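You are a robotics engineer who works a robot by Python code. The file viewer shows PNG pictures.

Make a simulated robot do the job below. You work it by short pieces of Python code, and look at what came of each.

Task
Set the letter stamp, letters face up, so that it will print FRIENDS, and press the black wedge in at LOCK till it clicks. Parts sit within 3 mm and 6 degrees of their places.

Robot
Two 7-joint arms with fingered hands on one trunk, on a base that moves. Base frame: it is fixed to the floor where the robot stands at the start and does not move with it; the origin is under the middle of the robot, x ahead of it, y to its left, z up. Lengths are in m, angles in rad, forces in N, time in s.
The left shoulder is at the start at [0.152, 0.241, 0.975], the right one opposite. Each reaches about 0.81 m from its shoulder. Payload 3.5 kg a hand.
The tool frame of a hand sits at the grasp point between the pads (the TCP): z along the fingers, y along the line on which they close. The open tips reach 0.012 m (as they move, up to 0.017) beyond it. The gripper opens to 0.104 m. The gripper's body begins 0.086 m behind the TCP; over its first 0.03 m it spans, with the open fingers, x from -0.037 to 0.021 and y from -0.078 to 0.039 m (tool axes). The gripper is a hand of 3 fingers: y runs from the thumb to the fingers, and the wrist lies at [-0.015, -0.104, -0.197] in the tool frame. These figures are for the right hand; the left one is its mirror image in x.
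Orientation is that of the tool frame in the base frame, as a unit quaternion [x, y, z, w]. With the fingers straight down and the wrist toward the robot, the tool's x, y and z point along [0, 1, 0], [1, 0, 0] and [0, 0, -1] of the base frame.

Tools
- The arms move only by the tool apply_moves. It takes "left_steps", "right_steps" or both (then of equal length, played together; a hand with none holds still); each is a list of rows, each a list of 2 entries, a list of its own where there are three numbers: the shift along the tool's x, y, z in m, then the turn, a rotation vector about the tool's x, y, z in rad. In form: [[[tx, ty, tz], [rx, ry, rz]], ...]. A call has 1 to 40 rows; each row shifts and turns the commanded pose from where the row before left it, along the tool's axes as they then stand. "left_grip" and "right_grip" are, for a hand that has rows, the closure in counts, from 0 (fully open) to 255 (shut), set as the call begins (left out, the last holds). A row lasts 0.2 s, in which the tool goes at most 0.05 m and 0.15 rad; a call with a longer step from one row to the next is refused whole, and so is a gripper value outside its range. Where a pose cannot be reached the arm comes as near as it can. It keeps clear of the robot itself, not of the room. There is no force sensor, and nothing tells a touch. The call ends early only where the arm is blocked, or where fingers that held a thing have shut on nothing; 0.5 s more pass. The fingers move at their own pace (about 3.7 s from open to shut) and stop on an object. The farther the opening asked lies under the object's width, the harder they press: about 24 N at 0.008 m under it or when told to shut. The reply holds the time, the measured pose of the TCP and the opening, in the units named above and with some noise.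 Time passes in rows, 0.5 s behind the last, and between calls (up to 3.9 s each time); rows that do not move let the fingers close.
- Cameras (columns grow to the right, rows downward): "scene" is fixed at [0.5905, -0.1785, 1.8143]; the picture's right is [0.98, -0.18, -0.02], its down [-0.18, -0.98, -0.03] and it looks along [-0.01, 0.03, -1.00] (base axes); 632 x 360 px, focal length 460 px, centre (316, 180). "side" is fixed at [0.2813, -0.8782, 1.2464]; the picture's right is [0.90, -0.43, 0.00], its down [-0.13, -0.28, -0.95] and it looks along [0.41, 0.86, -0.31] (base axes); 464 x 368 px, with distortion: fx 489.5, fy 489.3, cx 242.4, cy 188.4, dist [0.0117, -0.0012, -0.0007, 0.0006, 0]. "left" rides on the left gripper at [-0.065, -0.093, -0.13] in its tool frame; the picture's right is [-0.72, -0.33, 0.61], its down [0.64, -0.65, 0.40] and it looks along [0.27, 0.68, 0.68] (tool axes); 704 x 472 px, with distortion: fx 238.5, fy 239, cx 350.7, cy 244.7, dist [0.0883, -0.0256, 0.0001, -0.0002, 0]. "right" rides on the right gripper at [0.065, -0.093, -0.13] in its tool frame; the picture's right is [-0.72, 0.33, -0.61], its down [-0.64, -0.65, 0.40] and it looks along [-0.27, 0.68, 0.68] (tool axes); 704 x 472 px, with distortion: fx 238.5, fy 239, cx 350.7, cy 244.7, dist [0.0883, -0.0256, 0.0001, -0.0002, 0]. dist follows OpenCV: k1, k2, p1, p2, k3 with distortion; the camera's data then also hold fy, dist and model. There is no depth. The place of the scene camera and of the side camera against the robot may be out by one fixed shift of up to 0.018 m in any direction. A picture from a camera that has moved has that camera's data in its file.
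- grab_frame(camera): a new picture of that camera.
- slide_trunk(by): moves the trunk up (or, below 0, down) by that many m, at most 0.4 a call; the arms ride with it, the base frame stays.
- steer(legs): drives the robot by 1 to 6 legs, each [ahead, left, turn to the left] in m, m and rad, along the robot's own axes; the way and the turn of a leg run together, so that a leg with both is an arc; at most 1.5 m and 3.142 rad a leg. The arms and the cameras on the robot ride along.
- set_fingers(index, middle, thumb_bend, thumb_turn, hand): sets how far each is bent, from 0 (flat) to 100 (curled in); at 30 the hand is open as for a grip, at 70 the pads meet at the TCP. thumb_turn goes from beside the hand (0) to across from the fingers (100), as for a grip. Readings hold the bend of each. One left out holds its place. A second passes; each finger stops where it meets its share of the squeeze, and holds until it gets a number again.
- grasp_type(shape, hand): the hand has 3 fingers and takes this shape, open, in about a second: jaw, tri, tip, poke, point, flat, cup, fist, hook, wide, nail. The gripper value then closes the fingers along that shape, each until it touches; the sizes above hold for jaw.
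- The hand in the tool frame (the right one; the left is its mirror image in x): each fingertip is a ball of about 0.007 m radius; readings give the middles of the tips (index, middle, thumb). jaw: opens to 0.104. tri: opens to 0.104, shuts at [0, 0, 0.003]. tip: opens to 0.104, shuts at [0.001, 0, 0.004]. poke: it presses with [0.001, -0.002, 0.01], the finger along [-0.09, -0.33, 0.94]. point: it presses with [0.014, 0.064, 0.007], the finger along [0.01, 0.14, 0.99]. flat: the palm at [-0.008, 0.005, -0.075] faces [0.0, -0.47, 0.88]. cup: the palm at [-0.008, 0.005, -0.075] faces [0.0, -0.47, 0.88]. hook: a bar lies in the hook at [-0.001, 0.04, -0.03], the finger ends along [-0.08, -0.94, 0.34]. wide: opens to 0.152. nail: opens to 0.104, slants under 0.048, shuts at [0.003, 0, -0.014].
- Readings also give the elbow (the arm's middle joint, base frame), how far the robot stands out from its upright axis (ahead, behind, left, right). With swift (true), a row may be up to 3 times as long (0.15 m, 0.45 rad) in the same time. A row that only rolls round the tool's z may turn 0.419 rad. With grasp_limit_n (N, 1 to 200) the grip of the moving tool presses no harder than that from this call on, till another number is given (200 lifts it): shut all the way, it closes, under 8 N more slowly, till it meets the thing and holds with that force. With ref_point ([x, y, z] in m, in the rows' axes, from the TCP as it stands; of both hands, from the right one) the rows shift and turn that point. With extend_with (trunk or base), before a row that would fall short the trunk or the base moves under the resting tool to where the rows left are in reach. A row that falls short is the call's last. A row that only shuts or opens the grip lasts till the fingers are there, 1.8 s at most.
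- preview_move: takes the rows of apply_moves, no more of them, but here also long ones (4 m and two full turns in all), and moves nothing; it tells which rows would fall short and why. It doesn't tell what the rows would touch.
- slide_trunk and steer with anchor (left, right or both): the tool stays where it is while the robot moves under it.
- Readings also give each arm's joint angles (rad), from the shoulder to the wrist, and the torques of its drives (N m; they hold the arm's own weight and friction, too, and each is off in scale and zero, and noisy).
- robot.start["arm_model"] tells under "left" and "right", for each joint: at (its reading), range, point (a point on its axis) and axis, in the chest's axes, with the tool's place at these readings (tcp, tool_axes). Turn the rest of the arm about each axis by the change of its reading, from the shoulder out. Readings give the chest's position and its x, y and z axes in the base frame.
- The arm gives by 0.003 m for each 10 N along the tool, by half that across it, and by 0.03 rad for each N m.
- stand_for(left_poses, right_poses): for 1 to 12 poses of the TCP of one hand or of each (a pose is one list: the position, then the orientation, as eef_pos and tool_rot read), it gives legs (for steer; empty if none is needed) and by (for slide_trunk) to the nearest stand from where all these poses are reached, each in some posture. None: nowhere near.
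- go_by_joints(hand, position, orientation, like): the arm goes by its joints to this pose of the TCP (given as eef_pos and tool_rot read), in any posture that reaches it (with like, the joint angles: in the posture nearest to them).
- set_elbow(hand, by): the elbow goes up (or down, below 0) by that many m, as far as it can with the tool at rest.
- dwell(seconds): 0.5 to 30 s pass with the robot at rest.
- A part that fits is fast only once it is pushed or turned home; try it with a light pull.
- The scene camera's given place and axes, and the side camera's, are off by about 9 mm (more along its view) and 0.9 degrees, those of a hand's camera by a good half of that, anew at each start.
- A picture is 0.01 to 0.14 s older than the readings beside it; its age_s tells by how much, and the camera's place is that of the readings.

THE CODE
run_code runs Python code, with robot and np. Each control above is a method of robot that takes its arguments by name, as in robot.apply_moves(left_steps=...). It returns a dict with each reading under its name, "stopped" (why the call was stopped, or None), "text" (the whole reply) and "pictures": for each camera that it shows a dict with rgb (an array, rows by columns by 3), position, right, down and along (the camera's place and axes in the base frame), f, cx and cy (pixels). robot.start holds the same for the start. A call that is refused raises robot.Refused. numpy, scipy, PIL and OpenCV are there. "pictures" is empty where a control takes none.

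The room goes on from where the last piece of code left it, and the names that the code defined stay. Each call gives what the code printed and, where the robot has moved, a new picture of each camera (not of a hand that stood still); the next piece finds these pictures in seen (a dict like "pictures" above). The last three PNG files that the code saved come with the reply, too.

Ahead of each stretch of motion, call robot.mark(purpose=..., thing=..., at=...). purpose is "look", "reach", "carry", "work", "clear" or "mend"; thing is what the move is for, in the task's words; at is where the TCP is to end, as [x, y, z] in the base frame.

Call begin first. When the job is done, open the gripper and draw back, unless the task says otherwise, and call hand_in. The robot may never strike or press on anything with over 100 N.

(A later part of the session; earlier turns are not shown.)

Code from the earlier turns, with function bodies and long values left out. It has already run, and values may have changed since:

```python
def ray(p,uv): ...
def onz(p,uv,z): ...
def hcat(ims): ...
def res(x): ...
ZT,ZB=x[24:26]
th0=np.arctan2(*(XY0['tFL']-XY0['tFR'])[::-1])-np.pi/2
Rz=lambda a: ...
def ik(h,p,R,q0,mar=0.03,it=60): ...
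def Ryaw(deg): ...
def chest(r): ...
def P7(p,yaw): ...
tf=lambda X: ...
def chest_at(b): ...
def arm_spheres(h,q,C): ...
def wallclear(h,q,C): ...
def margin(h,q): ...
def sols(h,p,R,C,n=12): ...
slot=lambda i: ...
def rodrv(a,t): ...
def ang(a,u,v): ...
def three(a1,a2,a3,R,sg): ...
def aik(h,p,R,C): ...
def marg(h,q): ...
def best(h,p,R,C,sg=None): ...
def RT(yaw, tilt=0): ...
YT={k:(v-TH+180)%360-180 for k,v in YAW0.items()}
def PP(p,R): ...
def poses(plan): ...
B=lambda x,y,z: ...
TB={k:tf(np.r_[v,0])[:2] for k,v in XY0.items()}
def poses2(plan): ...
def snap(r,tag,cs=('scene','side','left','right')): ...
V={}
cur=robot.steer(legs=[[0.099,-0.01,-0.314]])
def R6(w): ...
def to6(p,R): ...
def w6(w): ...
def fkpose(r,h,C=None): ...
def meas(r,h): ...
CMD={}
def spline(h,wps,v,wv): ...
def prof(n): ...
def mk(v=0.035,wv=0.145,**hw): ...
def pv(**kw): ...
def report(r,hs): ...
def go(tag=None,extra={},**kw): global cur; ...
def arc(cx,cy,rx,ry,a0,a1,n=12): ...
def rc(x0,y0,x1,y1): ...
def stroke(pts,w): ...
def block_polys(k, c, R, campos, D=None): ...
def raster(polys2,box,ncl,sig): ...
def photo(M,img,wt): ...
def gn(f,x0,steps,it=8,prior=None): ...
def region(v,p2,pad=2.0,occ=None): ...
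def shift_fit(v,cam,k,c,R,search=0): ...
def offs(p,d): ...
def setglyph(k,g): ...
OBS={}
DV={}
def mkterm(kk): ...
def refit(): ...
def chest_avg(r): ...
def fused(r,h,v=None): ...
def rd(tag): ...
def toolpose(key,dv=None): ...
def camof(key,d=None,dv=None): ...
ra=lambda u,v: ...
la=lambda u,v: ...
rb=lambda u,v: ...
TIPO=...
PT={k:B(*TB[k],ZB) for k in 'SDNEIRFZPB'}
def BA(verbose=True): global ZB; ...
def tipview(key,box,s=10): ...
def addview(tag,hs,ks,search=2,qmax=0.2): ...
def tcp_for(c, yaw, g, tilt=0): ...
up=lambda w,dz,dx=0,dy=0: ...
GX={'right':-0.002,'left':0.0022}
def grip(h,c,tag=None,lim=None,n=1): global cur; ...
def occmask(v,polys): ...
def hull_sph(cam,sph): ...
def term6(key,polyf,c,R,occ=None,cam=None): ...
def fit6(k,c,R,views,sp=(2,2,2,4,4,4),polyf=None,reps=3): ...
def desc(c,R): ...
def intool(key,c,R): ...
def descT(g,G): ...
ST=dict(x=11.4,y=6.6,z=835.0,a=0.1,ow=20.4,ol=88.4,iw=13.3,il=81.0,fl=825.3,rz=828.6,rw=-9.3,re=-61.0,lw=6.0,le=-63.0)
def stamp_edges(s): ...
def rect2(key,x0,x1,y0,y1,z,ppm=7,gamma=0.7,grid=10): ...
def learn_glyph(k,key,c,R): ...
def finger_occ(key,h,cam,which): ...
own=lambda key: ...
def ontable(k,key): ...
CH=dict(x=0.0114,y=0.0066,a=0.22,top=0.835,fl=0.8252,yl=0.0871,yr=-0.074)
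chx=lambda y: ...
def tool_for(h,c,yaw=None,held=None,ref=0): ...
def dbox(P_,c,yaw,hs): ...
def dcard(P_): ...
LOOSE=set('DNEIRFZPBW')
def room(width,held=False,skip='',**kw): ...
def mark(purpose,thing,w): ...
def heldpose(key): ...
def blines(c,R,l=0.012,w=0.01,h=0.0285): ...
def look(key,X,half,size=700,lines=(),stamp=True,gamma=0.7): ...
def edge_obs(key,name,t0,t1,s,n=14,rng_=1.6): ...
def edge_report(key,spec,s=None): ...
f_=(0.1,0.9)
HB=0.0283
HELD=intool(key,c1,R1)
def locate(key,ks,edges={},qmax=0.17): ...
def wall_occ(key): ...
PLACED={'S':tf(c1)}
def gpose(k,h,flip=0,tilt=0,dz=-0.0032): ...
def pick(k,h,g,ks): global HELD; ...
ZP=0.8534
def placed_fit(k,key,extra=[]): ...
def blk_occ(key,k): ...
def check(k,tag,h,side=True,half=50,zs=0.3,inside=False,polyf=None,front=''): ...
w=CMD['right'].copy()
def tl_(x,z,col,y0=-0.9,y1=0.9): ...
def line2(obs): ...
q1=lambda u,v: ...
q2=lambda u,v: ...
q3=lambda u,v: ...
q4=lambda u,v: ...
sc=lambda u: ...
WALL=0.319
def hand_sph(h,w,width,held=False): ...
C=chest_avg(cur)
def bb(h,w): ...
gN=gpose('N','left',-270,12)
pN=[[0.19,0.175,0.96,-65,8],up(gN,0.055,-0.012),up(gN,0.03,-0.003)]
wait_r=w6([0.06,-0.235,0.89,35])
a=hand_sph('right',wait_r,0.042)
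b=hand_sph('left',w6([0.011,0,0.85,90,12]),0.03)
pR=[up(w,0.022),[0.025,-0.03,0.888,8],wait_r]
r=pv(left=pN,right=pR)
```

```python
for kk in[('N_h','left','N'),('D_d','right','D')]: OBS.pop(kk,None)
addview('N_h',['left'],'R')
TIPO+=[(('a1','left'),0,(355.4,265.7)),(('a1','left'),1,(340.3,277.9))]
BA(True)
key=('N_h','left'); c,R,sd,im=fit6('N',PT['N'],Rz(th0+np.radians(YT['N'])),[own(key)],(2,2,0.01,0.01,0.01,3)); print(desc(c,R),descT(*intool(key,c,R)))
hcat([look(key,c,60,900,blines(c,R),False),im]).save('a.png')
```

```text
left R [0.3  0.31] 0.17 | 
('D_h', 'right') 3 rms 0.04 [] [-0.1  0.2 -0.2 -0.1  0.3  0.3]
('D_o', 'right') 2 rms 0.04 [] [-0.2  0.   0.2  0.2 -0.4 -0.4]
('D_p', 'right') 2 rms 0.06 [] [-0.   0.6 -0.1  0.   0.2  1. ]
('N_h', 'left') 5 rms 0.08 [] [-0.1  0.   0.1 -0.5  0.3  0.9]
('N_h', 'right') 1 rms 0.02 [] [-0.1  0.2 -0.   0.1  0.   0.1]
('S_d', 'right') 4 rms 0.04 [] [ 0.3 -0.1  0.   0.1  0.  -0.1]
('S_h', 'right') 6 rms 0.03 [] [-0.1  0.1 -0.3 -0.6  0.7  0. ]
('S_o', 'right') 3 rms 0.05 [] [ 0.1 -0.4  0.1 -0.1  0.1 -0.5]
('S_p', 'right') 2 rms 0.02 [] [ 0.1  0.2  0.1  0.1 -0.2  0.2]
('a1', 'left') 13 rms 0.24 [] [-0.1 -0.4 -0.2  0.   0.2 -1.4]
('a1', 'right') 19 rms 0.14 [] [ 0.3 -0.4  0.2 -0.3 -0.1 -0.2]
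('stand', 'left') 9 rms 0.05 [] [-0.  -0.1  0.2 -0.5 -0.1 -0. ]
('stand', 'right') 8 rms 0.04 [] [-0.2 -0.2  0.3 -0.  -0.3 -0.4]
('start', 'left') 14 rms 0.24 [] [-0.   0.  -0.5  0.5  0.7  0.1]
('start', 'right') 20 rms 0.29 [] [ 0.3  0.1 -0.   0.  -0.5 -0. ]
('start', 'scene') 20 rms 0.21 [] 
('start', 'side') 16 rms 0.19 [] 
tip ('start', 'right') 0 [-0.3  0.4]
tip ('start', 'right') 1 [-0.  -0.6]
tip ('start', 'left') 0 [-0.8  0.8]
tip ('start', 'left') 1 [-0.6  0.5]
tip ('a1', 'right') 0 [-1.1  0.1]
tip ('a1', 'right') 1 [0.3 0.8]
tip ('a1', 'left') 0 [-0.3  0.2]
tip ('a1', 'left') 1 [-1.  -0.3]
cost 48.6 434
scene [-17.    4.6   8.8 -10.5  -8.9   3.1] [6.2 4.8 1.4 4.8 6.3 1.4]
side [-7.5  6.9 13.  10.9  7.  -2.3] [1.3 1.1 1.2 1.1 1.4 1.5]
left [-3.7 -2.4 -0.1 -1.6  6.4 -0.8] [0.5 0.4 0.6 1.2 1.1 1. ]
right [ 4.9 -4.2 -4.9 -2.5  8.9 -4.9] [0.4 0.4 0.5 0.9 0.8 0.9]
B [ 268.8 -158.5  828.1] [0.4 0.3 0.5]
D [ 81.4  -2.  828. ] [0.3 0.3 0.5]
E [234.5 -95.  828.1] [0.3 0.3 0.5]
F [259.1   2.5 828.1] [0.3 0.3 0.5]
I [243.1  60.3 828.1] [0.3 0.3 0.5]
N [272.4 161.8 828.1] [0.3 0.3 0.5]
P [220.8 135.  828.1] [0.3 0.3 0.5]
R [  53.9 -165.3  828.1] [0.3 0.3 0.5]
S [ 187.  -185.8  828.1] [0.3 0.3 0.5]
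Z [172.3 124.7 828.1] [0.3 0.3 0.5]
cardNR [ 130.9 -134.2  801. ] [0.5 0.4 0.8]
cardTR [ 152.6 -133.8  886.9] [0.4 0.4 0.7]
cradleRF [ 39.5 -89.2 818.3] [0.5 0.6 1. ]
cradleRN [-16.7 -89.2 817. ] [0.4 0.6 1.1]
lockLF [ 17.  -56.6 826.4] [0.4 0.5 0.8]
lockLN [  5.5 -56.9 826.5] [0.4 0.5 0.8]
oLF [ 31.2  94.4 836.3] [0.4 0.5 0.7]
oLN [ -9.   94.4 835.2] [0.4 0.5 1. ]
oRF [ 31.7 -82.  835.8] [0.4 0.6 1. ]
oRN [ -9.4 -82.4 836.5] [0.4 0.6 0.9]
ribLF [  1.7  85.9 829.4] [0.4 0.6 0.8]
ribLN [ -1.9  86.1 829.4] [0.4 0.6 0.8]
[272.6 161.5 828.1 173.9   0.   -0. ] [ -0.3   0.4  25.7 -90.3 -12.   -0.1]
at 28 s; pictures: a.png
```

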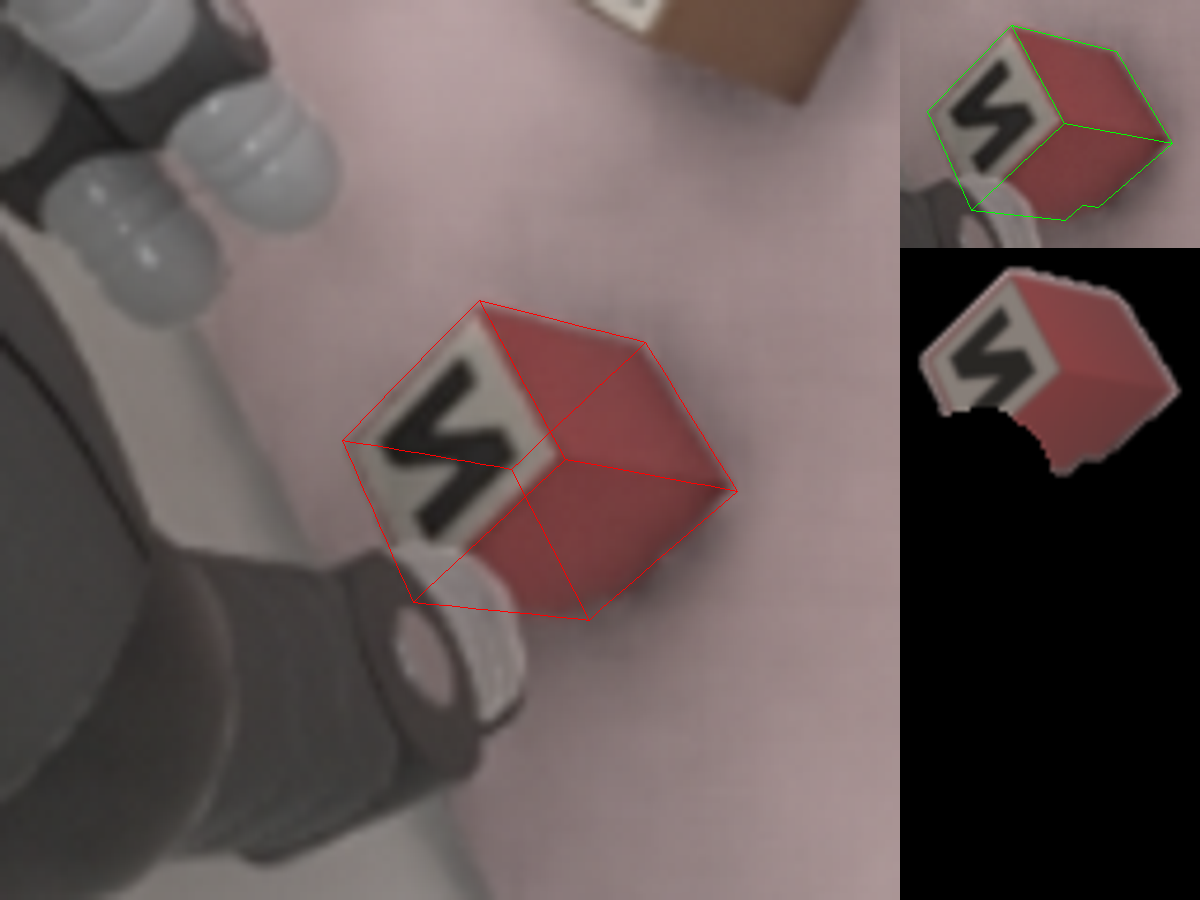

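```python
sh=np.array([-0.2,-0.35,0.78])
ST['x']+=sh[0];ST['y']+=sh[1]
for a in('z','fl','rz'): ST[a]+=sh[2]
CH['x']+=sh[0]/1e3
for a in('y','yl','yr'): CH[a]+=sh[1]/1e3
for a in('top','fl'): CH[a]+=sh[2]/1e3
ZP+=sh[2]/1e3
for k in PLACED: PLACED[k]=PLACED[k]+sh/1e3
def gpose(k,h,flip=0,tilt=0,depth=0.007): return tcp_for([*TB[k],ZB-depth],YT[k]+flip,[GX[h],0.0003,0.004],tilt)
gN=gpose('N','left',-270,12,0.0072); print(gN)
def pick(k,h,g,ks,cnt=216):
    global HELD
    go(k+'_d',v=0.015,**{h:[g]}); grip(h,cnt,k+'_g',10)
    kd,kg=(k+'_d',h),(k+'_g',h); locate(kd,ks); V[kg]['fp']=V[kd]['fp']; DV[kg]=DV[kd]
    c,R=ontable(k,kd); print('before',desc(c,R),descT(*intool(kd,c,R)))
    c1,R1,sd,im=fit6(k,c,R,[own(kg)],(2,2,0.15,2,2,3)); HELD=intool(kg,c1,R1); print('held',desc(c1,R1),descT(*HELD))
    hcat([look(kd,c,45,600,blines(c,R),False),look(kg,c,45,600,blines(c1,R1),False),im]).save('a.png')
pick('N','left',gN,'NPZ',225)
```

```text
[  0.2695   0.1624   0.8243 -95.7279  12.       0.    ]
t 29.3 stopped None chest [0.2247, -0.0677, 0.9818]
  left cmd [  0.2695   0.1624   0.8243 -95.7279  12.       0.    ] err [ 0.4 -0.3  1.7 -0.  -0.1 -0. ] fk [ 0.9 -0.3  0.3  0.1 -0.1 -0. ] w 0.0374
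    q [1.833, 0.74, -1.21, 1.326, 1.855, -1.306, -1.061] elbow [0.03 0.42 0.96] wall 0.016 tau [14.72, 0.06, 4.21, 0.8, 0.39, 0.45, -0.08]
    tips [[-0.0063, 0.025, 0.0044], [0.0107, 0.0267, 0.0039], [-0.0002, -0.0261, 0.0025]] [56.0, 56.0, 55.0, 100.0]
t 31.0 stopped None chest [0.2247, -0.0677, 0.9818]
  left cmd [  0.2695   0.1624   0.8243 -95.7279  12.       0.    ] err [ 0.5 -0.4  1.6 -0.1 -0.  -0.1] fk [ 0.9 -1.1  0.2  0.  -0.1 -0. ] w 0.0169
    q [1.833, 0.738, -1.21, 1.325, 1.855, -1.306, -1.061] elbow [0.03 0.41 0.96] wall 0.016 tau [14.96, 0.64, 4.27, 1.11, 0.41, 0.42, -0.03]
    tips [[-0.0065, 0.0137, 0.0036], [0.0111, 0.0152, 0.0049], [0.0, -0.0166, 0.0039]] [64.0, 64.0, 63.0, 100.0]
left N [-0.53  0.54] 0.18 | left P [0.03 0.18] 0.06 | left Z [ 0.17 -0.03] 0.14 | 
dv [ 0.  -0.4 -0.2] [ 0.  -0.1  0.1]
before [272.8 161.5 828.1 174.5   0.    0. ] [  3.5   0.6  -2.7 -89.9 -11.9  -0.1]
held [273.  162.  828.1 174.7   0.7  -0.8] [  3.7   0.1  -2.8 -89.6 -11.3  -1. ]
at 31 s; pictures: scene, left, side, a.png
```

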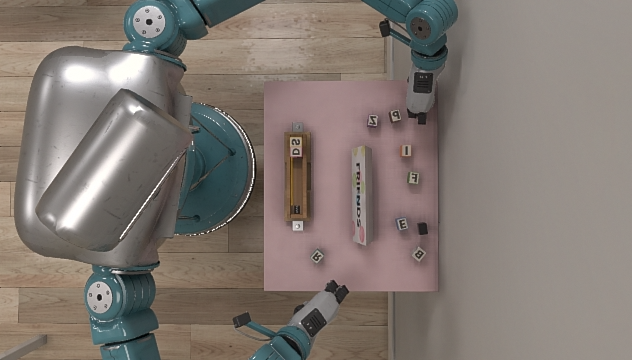

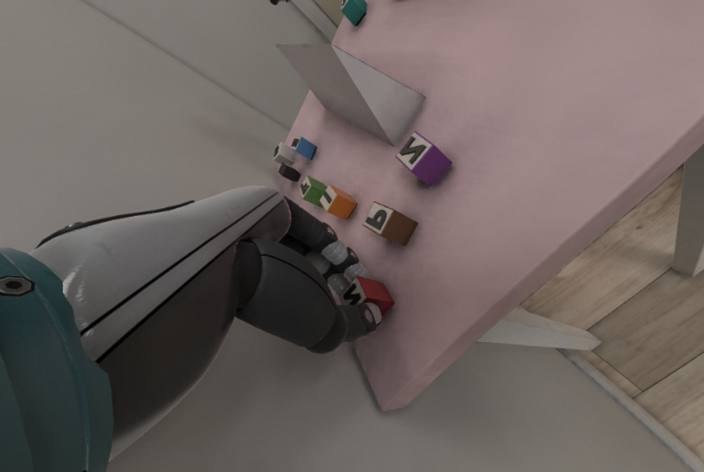

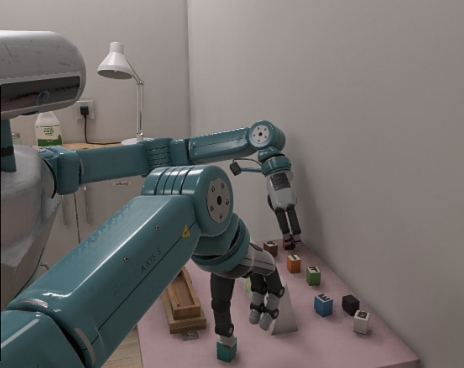

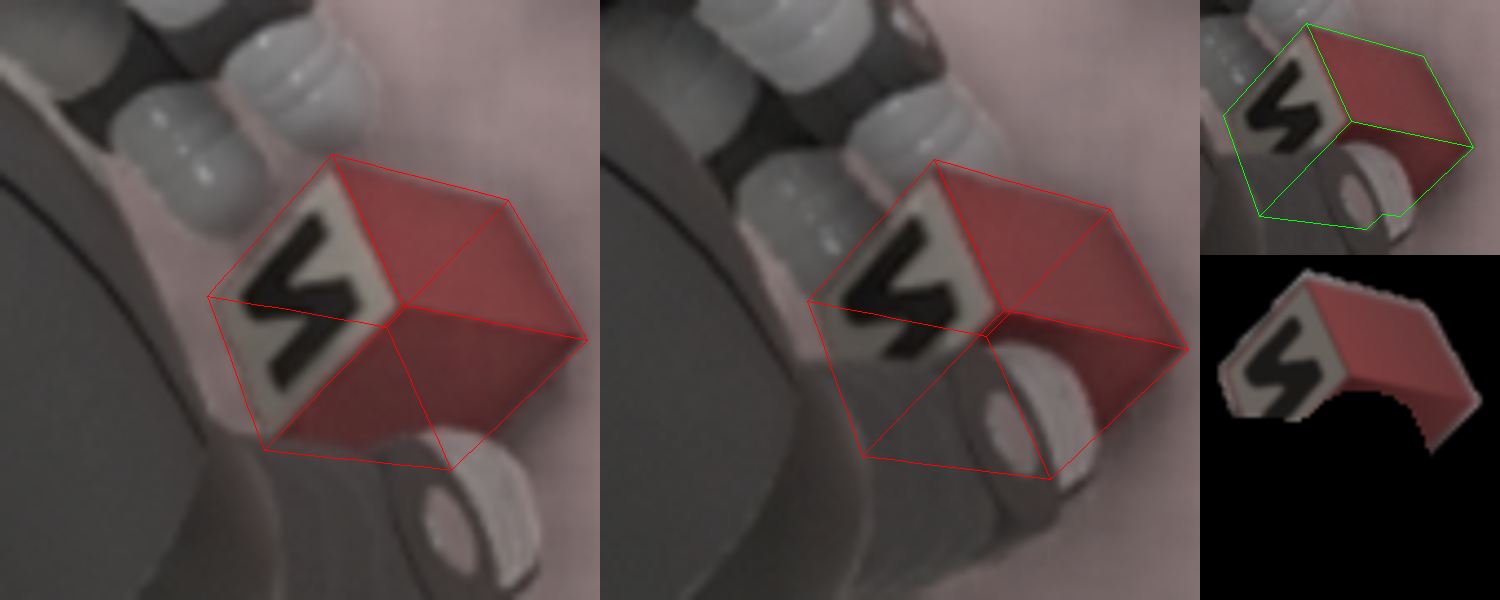

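```python
LOOSE.discard('N')
def room(width,held=False,skip='',**kw):
    _,paths=mk(**kw)
    for h,W in paths.items():
        Wd=np.array([a+(b-a)*t for a,b in zip(W[:-1],W[1:]) for t in(0.25,0.5,0.75,1)]); S_=np.concatenate([hand_sph(h,w,width,held) for w in Wd]); P_,r=S_[:,:3],S_[:,3]
        d={'card':(dcard(P_)-r).min(),'wall':(WALL-P_[:,0]-r).min(),'stamp':(dbox(P_,[0.011,0.0058,0.8],0,[0.0205,0.089,0.0367])-r).min()}
        for k in LOOSE-set(skip): d[k]=(dbox(P_,[*TB[k],0.8],YT[k],[0.012,0.01,0.029])-r).min()
        for k in PLACED: d[k.lower()]=(dbox(P_,[*PLACED[k][:2],0.8],0,[0.012,0.01,0.055])-r).min()
        oh='left' if h=='right' else 'right'
        if oh in paths:
            W2=paths[oh]; d['other']=min((np.linalg.norm(a[:,None,:3]-b[None,:,:3],axis=2)-a[:,None,3]-b[None,:,3]).min() for a,b in((hand_sph(h,x,width),hand_sph(oh,y,0.045)) for x,y in zip(W,W2)))
        else:
            b=hand_sph(oh,CMD[oh],0.045); d['other']=(np.linalg.norm(P_[:,None]-b[None,:,:3],axis=2)-r[:,None]-b[None,:,3]).min()
        print(h,len(W)-1,'rows, room mm',{k:int(v*1e3) for k,v in d.items() if v<0.04 or k=='other'})
y=-0.001; w=tool_for('left',[chx(y),y,ZP+0.0145],ref=90); print(w)
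path=[up(gN,0.045,-0.008),[0.205,0.165,0.89,-62,w[4],w[5]],[0.10,0.135,0.897,5,w[4],w[5]],[0.045,0.045,0.892,66,w[4],w[5]],up(w,0.008,0.003,0.002)-[0,0,0,2,0,0],w]
room(0.018,True,left=path); r=pv(left=path+[up(w,-0.0145)])
```

```text
[ 0.014  -0.001   0.8653 89.9845 11.2756 -0.9118]
left 28 rows, room mm {'wall': 13, 'stamp': 1, 'P': 18, 's': 17, 'd': 10, 'other': 72}
28 rows: every row is in reach
left fingertips at the last pose, as now bent (base frame): [[0.521, -0.14, 0.846], [0.505, -0.136, 0.849], [0.51, -0.169, 0.848]]
at 31 s; pictures: scene, side
```

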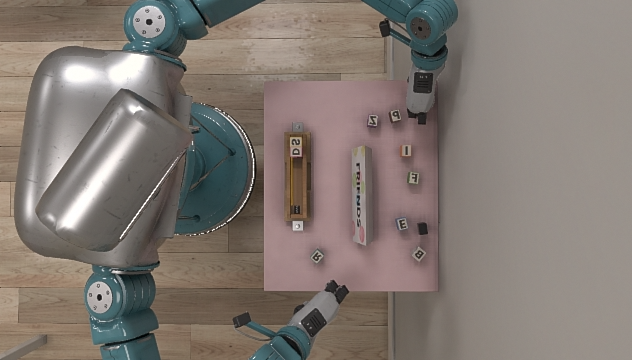

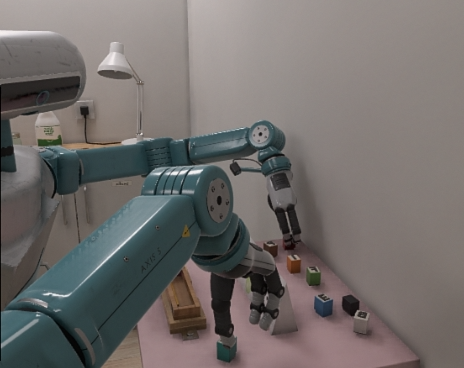

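```python
mark('carry','letter block N',up(w,-0.0145))
go('N_o',left=path)
key=('N_o','left'); print(tf(camof(key)['position']))
locate(key,'ZPI')
edge_report(key,dict(oF=(0.45,0.95),iF=(0.55,0.7),oL=(0.85,0.98)))
c1,R1=check('N','N_o','left',side=False,half=60)
look(('N_o','right'),c1-[0,0,0.02],50,800,blines(c1,R1)).save('b.png')
```

```text
t 37.0 stopped None chest [0.2247, -0.0676, 0.982]
  left cmd [ 0.014  -0.001   0.8653 89.9845 11.2756 -0.9118] err [-0.2 -0.9  0.8 -0.  -0.2 -0.3] fk [ 1.6 -0.8  0.2 -0.1 -0.2 -0.1] w 0.0164
    q [2.553, -0.171, -1.95, 1.442, 2.382, -1.923, 3.012] elbow [-0.    0.16  1.13] wall 0.183 tau [12.43, 4.61, 2.55, -2.02, -0.01, -0.62, -0.05]
    tips [[-0.0065, 0.0137, 0.0036], [0.0111, 0.0152, 0.0049], [0.0, -0.0166, 0.0039]] [65.0, 64.0, 63.0, 100.0]
[ 0.1026 -0.0944  0.9825]
left Z [-2.59  0.43] 0.39 | 
dv [0. 0. 0.] [0. 0. 0.]
('N_o', 'left') {'oF': (0.09, 0.05, 10), 'iF': (0.2, 0.08, 14), 'oL': (0.34, 0.17, 14)}
as held [ 11.7  -1.5 869.1   0.1  -0.2   0.2] seen [ 11.3  -1.3 868.4  -1.1   0.7   1. ] foot [ 10.9  -0.8 840.1] chx 11.0 in hand [  4.    0.2  -2.  -90.9 -10.4   0. ]
at 37 s; pictures: scene, left, side, a.png, b.png
```

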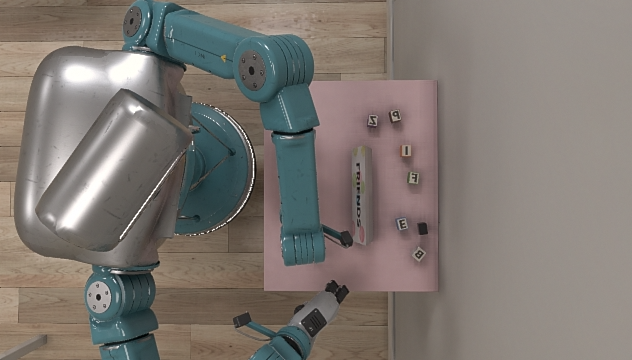

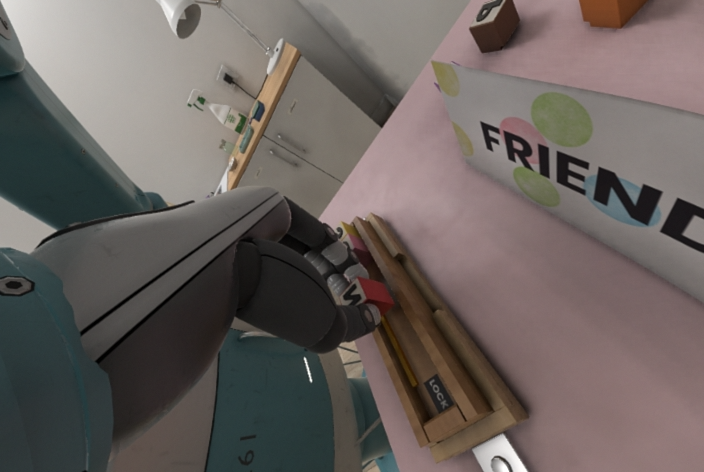

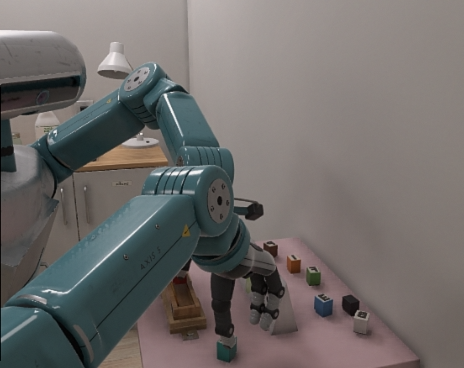

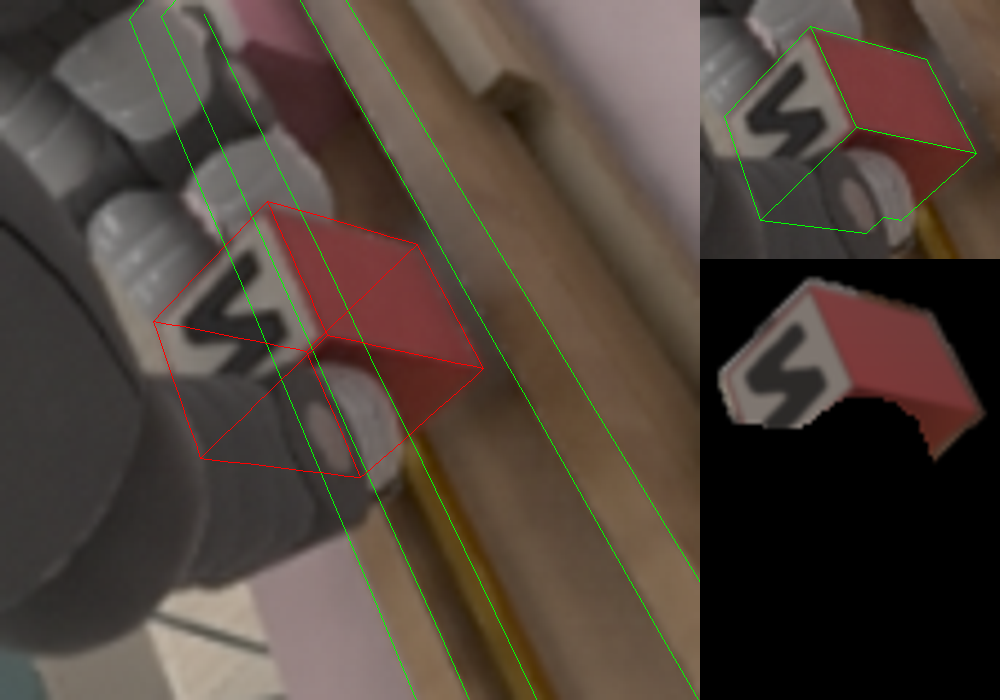

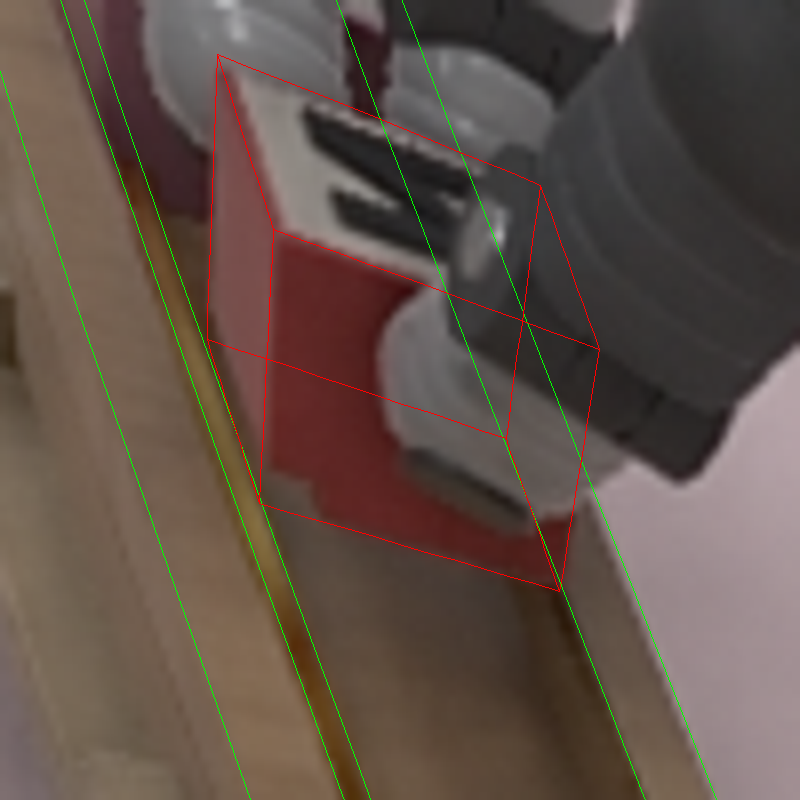

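```python
def samepose(key,ref): V[key]['fp']=V[ref]['fp']; DV[key]=DV.get(ref,np.zeros(6))
toolpose(('N_h','right')); locate(('N_h','right'),'R',dict(oF=(0.1,0.7),iF=(0.1,0.6),oR=f_,iN=(0.1,0.6)))
edge_report(('N_h','right'),dict(oF=(0.1,0.7),iF=(0.1,0.6),oR=f_,iN=(0.1,0.6),oN=(0.1,0.6),iR=f_))
k2=('N_o','right'); samepose(k2,('N_h','right'))
c2,R2,sd,im=fit6('N',c1,R1,[own(key),(k2,finger_occ(k2,'left',camof(k2),[2]))],(2,2,1,2,2,3)); print(desc(c2,R2),(tf(c2-HB*R2[:,2])*1e3).round(1))
HELD=intool(key,c2,R2); w=CMD['left'].copy(); dx=chx(0)-tf(c2-0.8*HB*R2[:,2])[0]; dz=ZP-c2[2]; print(dx,dz)
path=[up(w,-0.003,dx),up(w,dz,dx)]
r=pv(v=0.006,left=path); assert 'every row is in reach' in r['text'] and abs(dx)<0.001
go('N_p',v=0.006,left=path)
key=('N_p','left'); k2=('N_p','right'); samepose(k2,('N_h','right')); locate(key,'',dict(oF=(0.45,0.95),iF=(0.55,0.7),oR=f_))
c1,R1=check('N','N_p','left',side=False,half=60,inside=True)
look(k2,c1-[0,0,0.015],55,800,blines(c1,R1)).save('b.png')
```

```text
right R [-0.    0.02] 0.11 | 
dv [ 0.1  0.4 -0.5] [ 0.   0.2 -0.7]
('N_h', 'right') {'oF': (0.09, 0.14, 14), 'iF': (0.44, 0.05, 14), 'oR': (-0.05, 0.22, 14), 'iN': (-0.38, 0.1, 14), 'oN': (0.13, 0.12, 14), 'iR': (-0.24, 0.4, 14)}
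[ 11.5  -1.6 869.1  -1.    2.1   0.6] [ 10.5  -1.2 840.8]
0.0003024391815797823 -0.014942875861676419
5 rows: every row is in reach
left fingertips at the last pose, as now bent (base frame): [[0.521, -0.141, 0.845], [0.505, -0.137, 0.849], [0.51, -0.169, 0.847]]
t 38.3 stopped None chest [0.2245, -0.0676, 0.982]
  left cmd [ 0.0143 -0.001   0.8503 89.9845 11.2756 -0.9118] err [ 0.6  0.8  0.4 -0.  -0.2 -0.3] fk [ 1.9 -0.8 -0.1 -0.  -0.2 -0.2] w 0.0164
    q [2.525, -0.176, -1.965, 1.454, 2.363, -1.895, 3.023] elbow [-0.    0.16  1.13] wall 0.183 tau [11.79, 3.55, 2.18, -2.09, -0.09, -0.54, 0.02]
    tips [[-0.0065, 0.0137, 0.0036], [0.0111, 0.0152, 0.0049], [0.0, -0.0166, 0.0039]] [65.0, 64.0, 63.0, 100.0]

dv [-0.5  0.2  0.3] [0. 0. 0.]
as held [ 11.9  -1.1 854.   -1.    2.    0.6] seen [ 12.1  -1.2 853.9  -1.2   1.    0.7] foot [ 11.6  -0.8 825.6] chx 11.0 in hand [  3.7  -0.2  -2.6 -90.9 -10.1  -0.2]
at 38 s; pictures: scene, left, side, a.png, b.png
```

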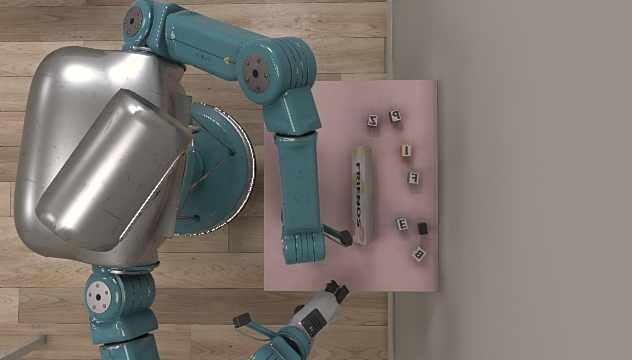

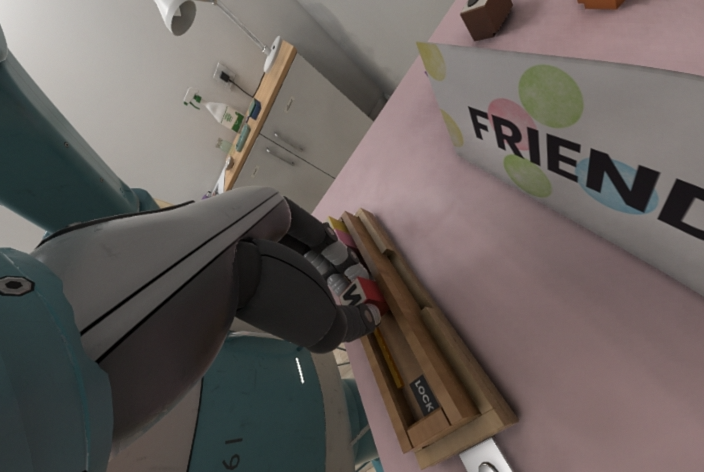

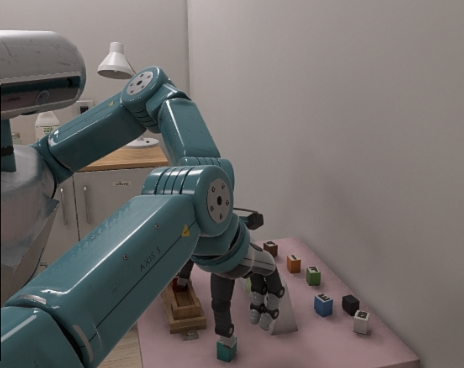

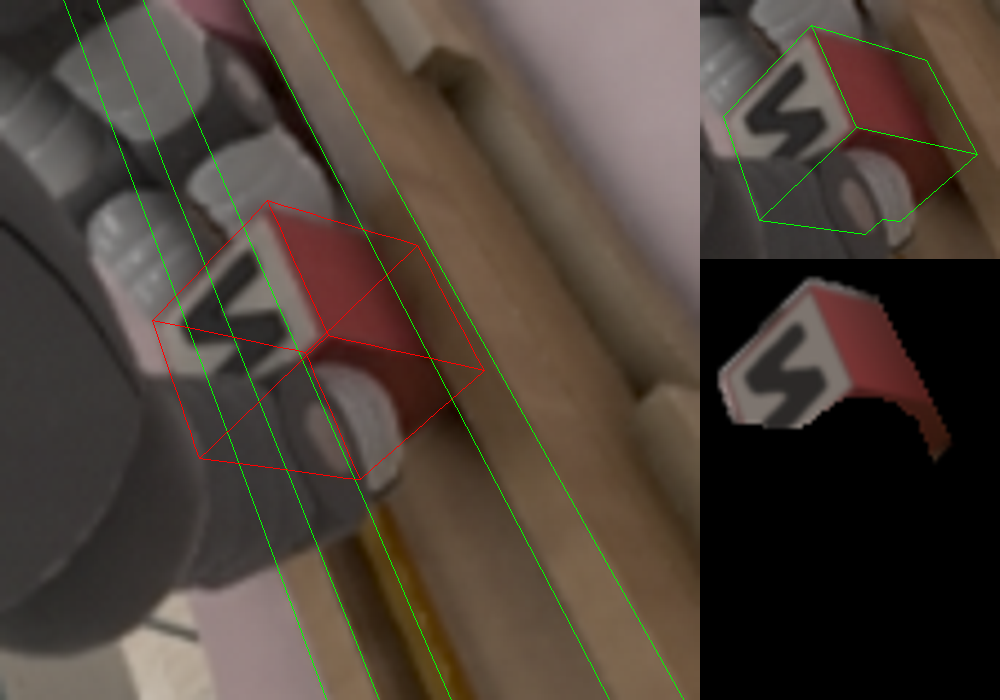

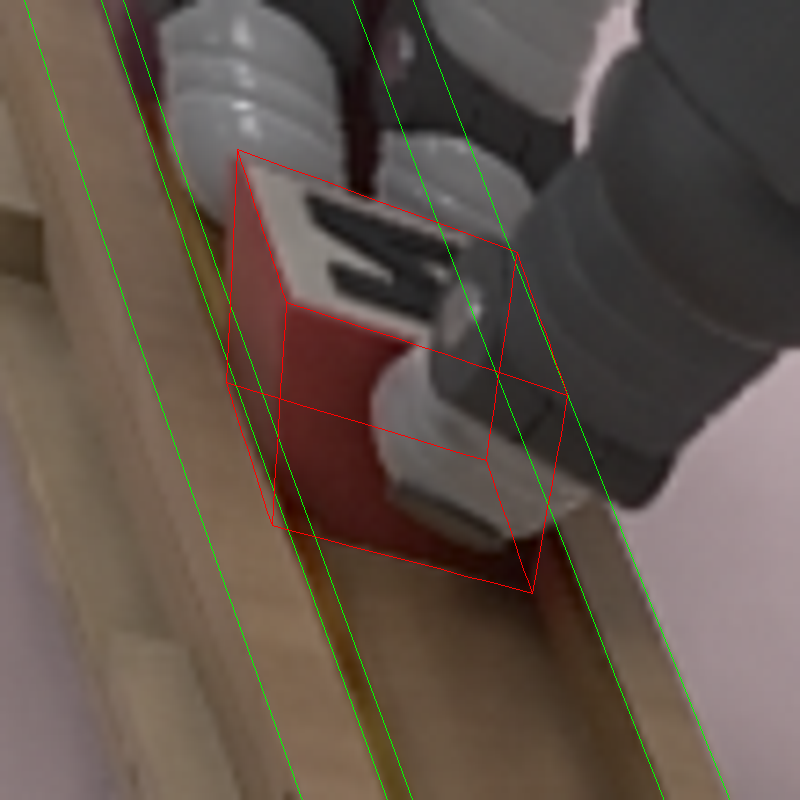

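```python
PLACED['N']=tf(c1); w=CMD['left'].copy(); gE=gpose('E','left'); print(gE)
path=[up(w,0.024,0.002),[0.06,0.005,0.905,58,9],[0.15,-0.035,0.92,-10,4],[0.222,-0.085,0.90,-66,1],up(gE,0.045,-0.001),up(gE,0.03)]
room(0.037,left=path+[gE],skip='E'); r=pv(left=path+[gE]); assert 'every row is in reach' in r['text']
mark('clear','letter block N',up(w,0.024)); grip('left',174,'N_r')
mark('reach','letter block E',gE); go('E_h',dict(left_grip=162),left=path)
key=('E_h','left'); locate(key,'BFR')
c,R,sd,im=fit6('E',PT['E'],Rz(th0+np.radians(YT['E'])),[own(key)],(2,2,0.01,0.01,0.01,3)); print(desc(c,R),descT(*intool(key,c,R)))
k2=('E_h','right'); samepose(k2,('N_h','right')); cN,RN,imN=placed_fit('N',k2); print('N',desc(cN,RN))
hcat([look(k2,cN,55,600,blines(cN,RN)),look(('E_h','scene'),cN,50,600,stamp=False),im]).save('a.png')
```

```text
[  0.2323  -0.0952   0.8251 -76.3382   0.       0.    ]
left 26 rows, room mm {'card': 20, 'stamp': 4, 'B': 13, 'W': 14, 's': 22, 'd': 3, 'n': 7, 'other': 65}
26 rows: every row is in reach
left fingertips at the last pose, as now bent (base frame): [[0.706, -0.3, 0.821], [0.723, -0.3, 0.821], [0.71, -0.27, 0.822]]
t 39.7 stopped None chest [0.224, -0.0668, 0.9816]
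  left cmd [ 0.0143 -0.001   0.8503 89.9845 11.2756 -0.9118] err [ 0.2  0.1 -0.1 -0.2 -0.1 -0.1] fk [ 0.5 -0.3 -0.  -0.2 -0.3 -0.1] w 0.0311
    q [2.543, -0.182, -1.979, 1.457, 2.377, -1.883, 3.011] elbow [0.   0.16 1.13] wall 0.184 tau [11.56, 3.68, 2.33, -2.42, 0.05, -0.59, -0.03]
    tips [[-0.0061, 0.023, 0.0044], [0.0109, 0.024, 0.004], [0.001, -0.0241, 0.0027]] [57.0, 57.0, 58.0, 100.0]
t 45.1 stopped None chest [0.225, -0.0679, 0.9827]
  left cmd [  0.2323  -0.0952   0.8551 -76.3382   0.       0.    ] err [ 0.  -1.8  0.9 -0.   0.1  0.1] fk [ 0.6 -2.1  0.8 -0.   0.1  0.1] w 0.037
    q [2.044, 0.113, -1.443, 1.037, 1.759, -1.117, -0.298] elbow [0.06 0.23 1.01] wall 0.046 tau [16.56, 0.77, 3.66, 0.61, 0.17, 0.7, 0.0]
    tips [[-0.0061, 0.0262, 0.0037], [0.0108, 0.0252, 0.0043], [-0.0003, -0.0271, 0.0022]] [55.0, 56.0, 56.0, 100.0]
left B [0.58 2.36] 0.37 | left R [-0.21 -1.09] 0.12 | 
dv [ 0.1  0.4 -0.4] [ 0.1 -0.2 -0.2]
[234.6 -95.  828.1 -76.7  -0.    0. ] [ 2.2 -0.6 26.9 -0.3 -0.1 -0.1]
N [ 11.3  -1.6 854.3   0.3   0.3   0.1]
at 45 s; pictures: scene, left, side, a.png
```

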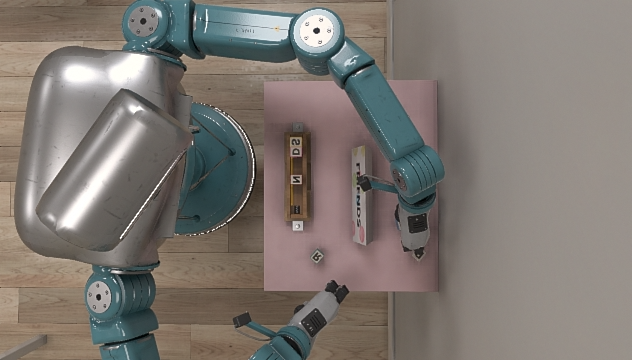

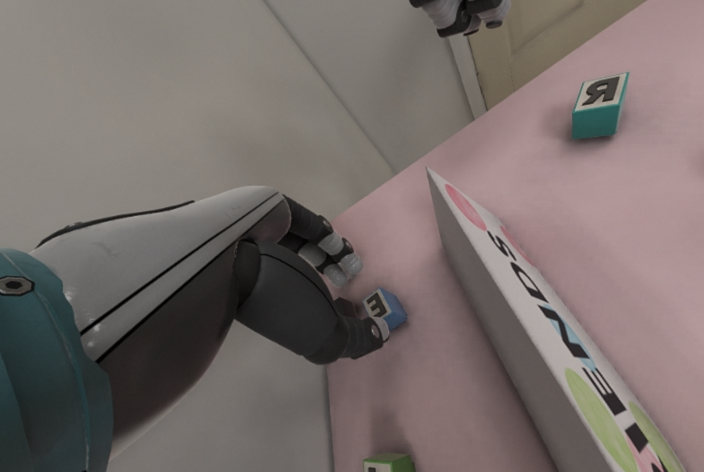

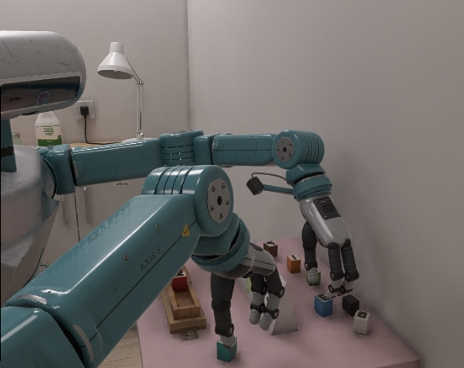

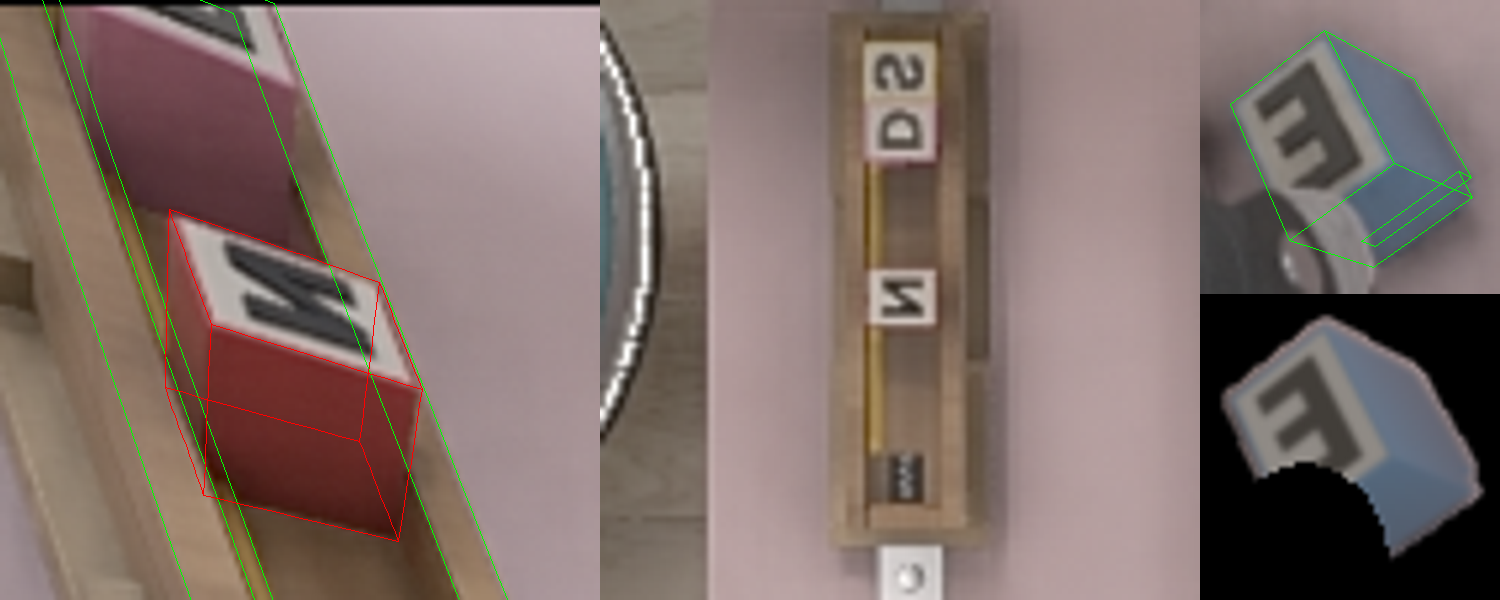

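```python
PLACED['N']=tf(cN)
def resync(key):
    h=key[1]; w=to6(*toolpose(key)); print('resync',((w[:3]-CMD[h][:3])*1e3).round(1)); CMD[h]=np.r_[w[:3],CMD[h][3:]]
resync(('E_h','left'))
pick('E','left',gE,'ER')
```

```text
resync [ 0.3 -0.9 -0.1]
t 46.3 stopped None chest [0.2249, -0.0679, 0.9828]
  left cmd [  0.2323  -0.0952   0.8251 -76.3382   0.       0.    ] err [ 0.1  1.4  0.9 -0.   0.1  0.1] fk [ 1.1 -0.1  1.2  0.   0.1  0.1] w 0.037
    q [2.004, 0.133, -1.485, 1.072, 1.749, -1.056, -0.297] elbow [0.06 0.24 0.99] wall 0.046 tau [16.1, 0.11, 4.0, 0.34, 0.17, 0.67, -0.04]
    tips [[-0.0061, 0.0262, 0.0037], [0.0108, 0.0252, 0.0043], [-0.0003, -0.0271, 0.0022]] [55.0, 56.0, 56.0, 100.0]
t 48.1 stopped None chest [0.2249, -0.068, 0.9828]
  left cmd [  0.2323  -0.0952   0.8251 -76.3382   0.       0.    ] err [ 0.1  1.3  0.9 -0.   0.1  0.1] fk [ 1.1 -0.2  1.2  0.   0.1  0.1] w 0.0203
    q [2.004, 0.133, -1.485, 1.072, 1.749, -1.056, -0.297] elbow [0.06 0.24 0.99] wall 0.046 tau [16.68, 0.22, 4.04, 0.32, 0.2, 0.62, -0.02]
    tips [[-0.0051, 0.0157, 0.0028], [0.0117, 0.0152, 0.0037], [-0.0004, -0.0189, 0.0026]] [64.0, 63.0, 61.0, 100.0]
left E [-0.68  0.47] 0.15 | left R [ 0.96 -1.1 ] 0.15 | 
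dv [-0.1 -0.6 -0.8] [ 0.  -0.1  0.3]
before [234.4 -94.9 828.1 -76.7  -0.   -0. ] [ 1.7  0.5 -3.1 -0.4 -0.1 -0.1]
held [233.7 -93.  828.  -75.9  -1.   -0.9] [ 1.5 -1.5 -3.   0.3 -1.1 -1. ]
at 48 s; pictures: scene, left, side, a.png
```

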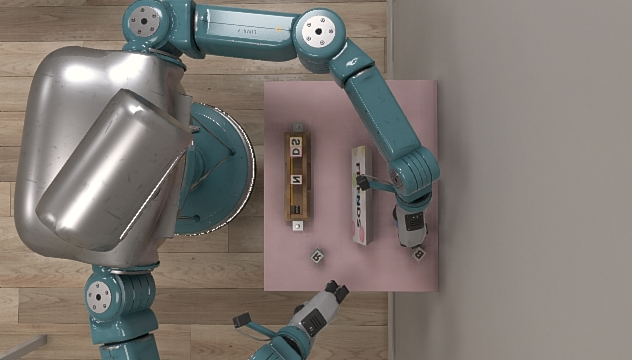

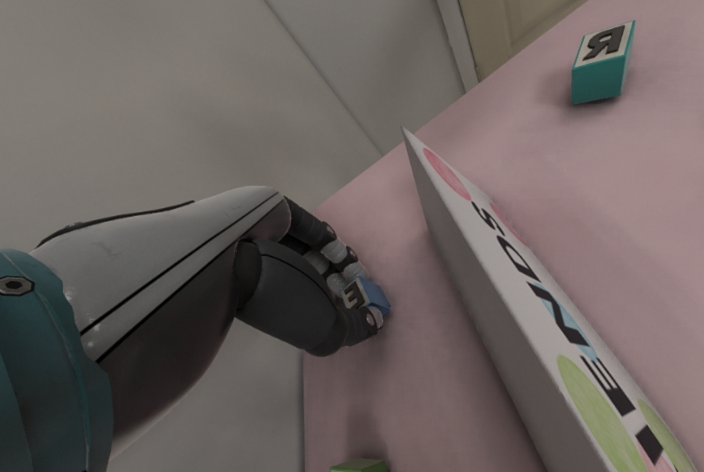

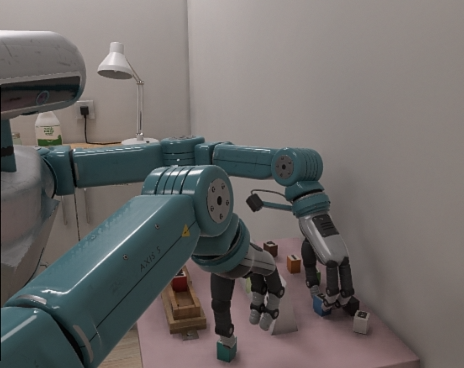

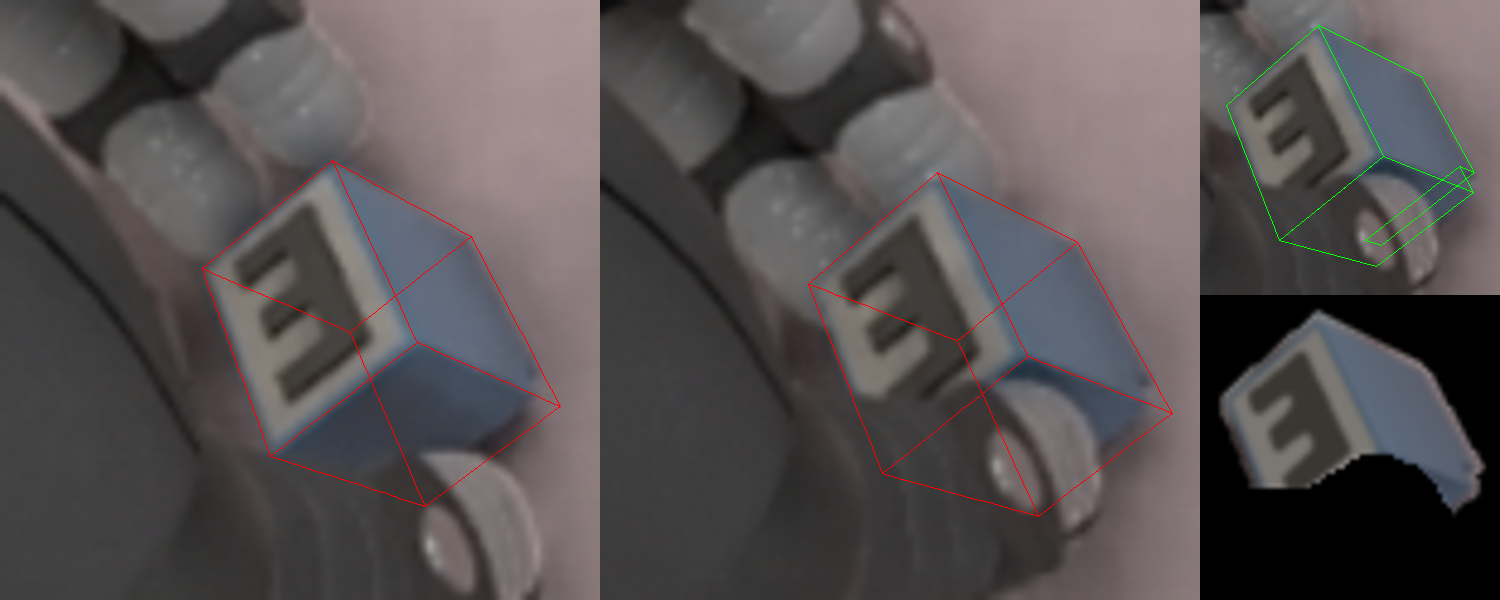

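```python
LOOSE.discard('E')
y=-0.0272; w=tool_for('left',[chx(y),y,ZP+0.0145]); print(w)
path=[up(gE,0.06,-0.004),[0.205,-0.088,0.925,-62],[0.135,-0.064,0.932,-36],[0.05,-0.038,0.905,-9,*w[4:]],up(w,0.01,0.003,-0.002),w]
room(0.022,True,left=path); r=pv(left=path+[up(w,-0.0145),up(w,-0.0145,0,0.043)]); assert 'every row is in reach' in r['text']
mark('carry','letter block E',up(w,-0.0145,0,0.043))
go('E_o',left=path)
key=('E_o','left'); print(tf(camof(key)['position']))
locate(key,'',dict(oF=(0.02,0.2),oN=(0.15,0.22),oR=f_,iR=f_)); edge_report(key,dict(oF=(0.02,0.2),oN=(0.15,0.22),oR=f_,iR=f_,iN=(0.02,0.15),iF=(0.02,0.15)))
c1,R1=check('E','E_o','left',side=False,half=60)
def two(k,tag,h,c,R,ref,inside=False,which=[2],polyf=None):
    global HELD
    key=(tag,h); k2=(tag,ref[1]); samepose(k2,ref)
    c2,R2,sd,im=fit6(k,c,R,[(key,own(key)[1]+(wall_occ(key) if inside else [])),(k2,finger_occ(k2,h,camof(k2),which)+(wall_occ(k2) if inside else []))],(2,2,1,2,2,3),polyf)
    print('two views',desc(c2,R2),'foot',(tf(c2-HB*R2[:,2])*1e3).round(1)); HELD=intool(key,c2,R2)
    hcat([look(k2,c2-[0,0,0.015],60,800,blines(c2,R2)),im]).save('b.png'); return c2,R2
c2,R2=two('E','E_o','left',c1,R1,('N_h','right'))
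```

```text
[ 0.0125 -0.0287  0.8656 -0.1252  0.9905  1.1052]
left 16 rows, room mm {'card': 18, 'stamp': 2, 'W': 14, 'B': 20, 'n': 3, 'other': 89}
18 rows: every row is in reach
left fingertips at the last pose, as now bent (base frame): [[0.53, -0.145, 0.847], [0.533, -0.128, 0.847], [0.496, -0.133, 0.849]]
t 51.9 stopped None chest [0.225, -0.068, 0.9826]
  left cmd [ 0.0125 -0.0287  0.8656 -0.1252  0.9905  1.1052] err [-0.7  0.9  0.4 -0.3  0.2  0.1] fk [ 0.8 -0.3 -0.  -0.3  0.1  0.1] w 0.0208
    q [2.567, 0.087, -1.689, 2.126, 1.546, -1.55, 2.129] elbow [0.01 0.23 1.15] wall 0.256 tau [9.58, 2.19, 2.89, -1.81, -0.43, -0.15, -0.01]
    tips [[-0.0064, 0.0164, 0.0041], [0.0112, 0.016, 0.0048], [-0.0001, -0.0178, 0.0017]] [64.0, 63.0, 61.0, 100.0]
[-0.0753 -0.0939  0.9993]

dv [-0.5  0.4 -0.4] [ 0.1  0.1 -0.1]
('E_o', 'left') {'oF': (0.09, 0.06, 14), 'oN': (0.0, 0.05, 7), 'oR': (-0.07, 0.25, 7), 'iR': (0.17, 0.27, 14), 'iN': (0.0, 0.09, 14), 'iF': (0.54, 0.03, 14)}
as held [ 10.8 -26.2 868.2  -0.1   0.1   0.2] seen [ 11.  -26.8 868.6   0.5   1.7   1. ] foot [ 10.2 -26.3 840.4] chx 11.1 in hand [ 0.9 -1.3 -3.6  0.9  0.5 -0.1]
two views [ 11.  -26.7 868.4   0.5   1.8   1.6] foot [ 10.1 -26.  840.1]
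at 52 s; pictures: scene, left, side, a.png, b.png
```

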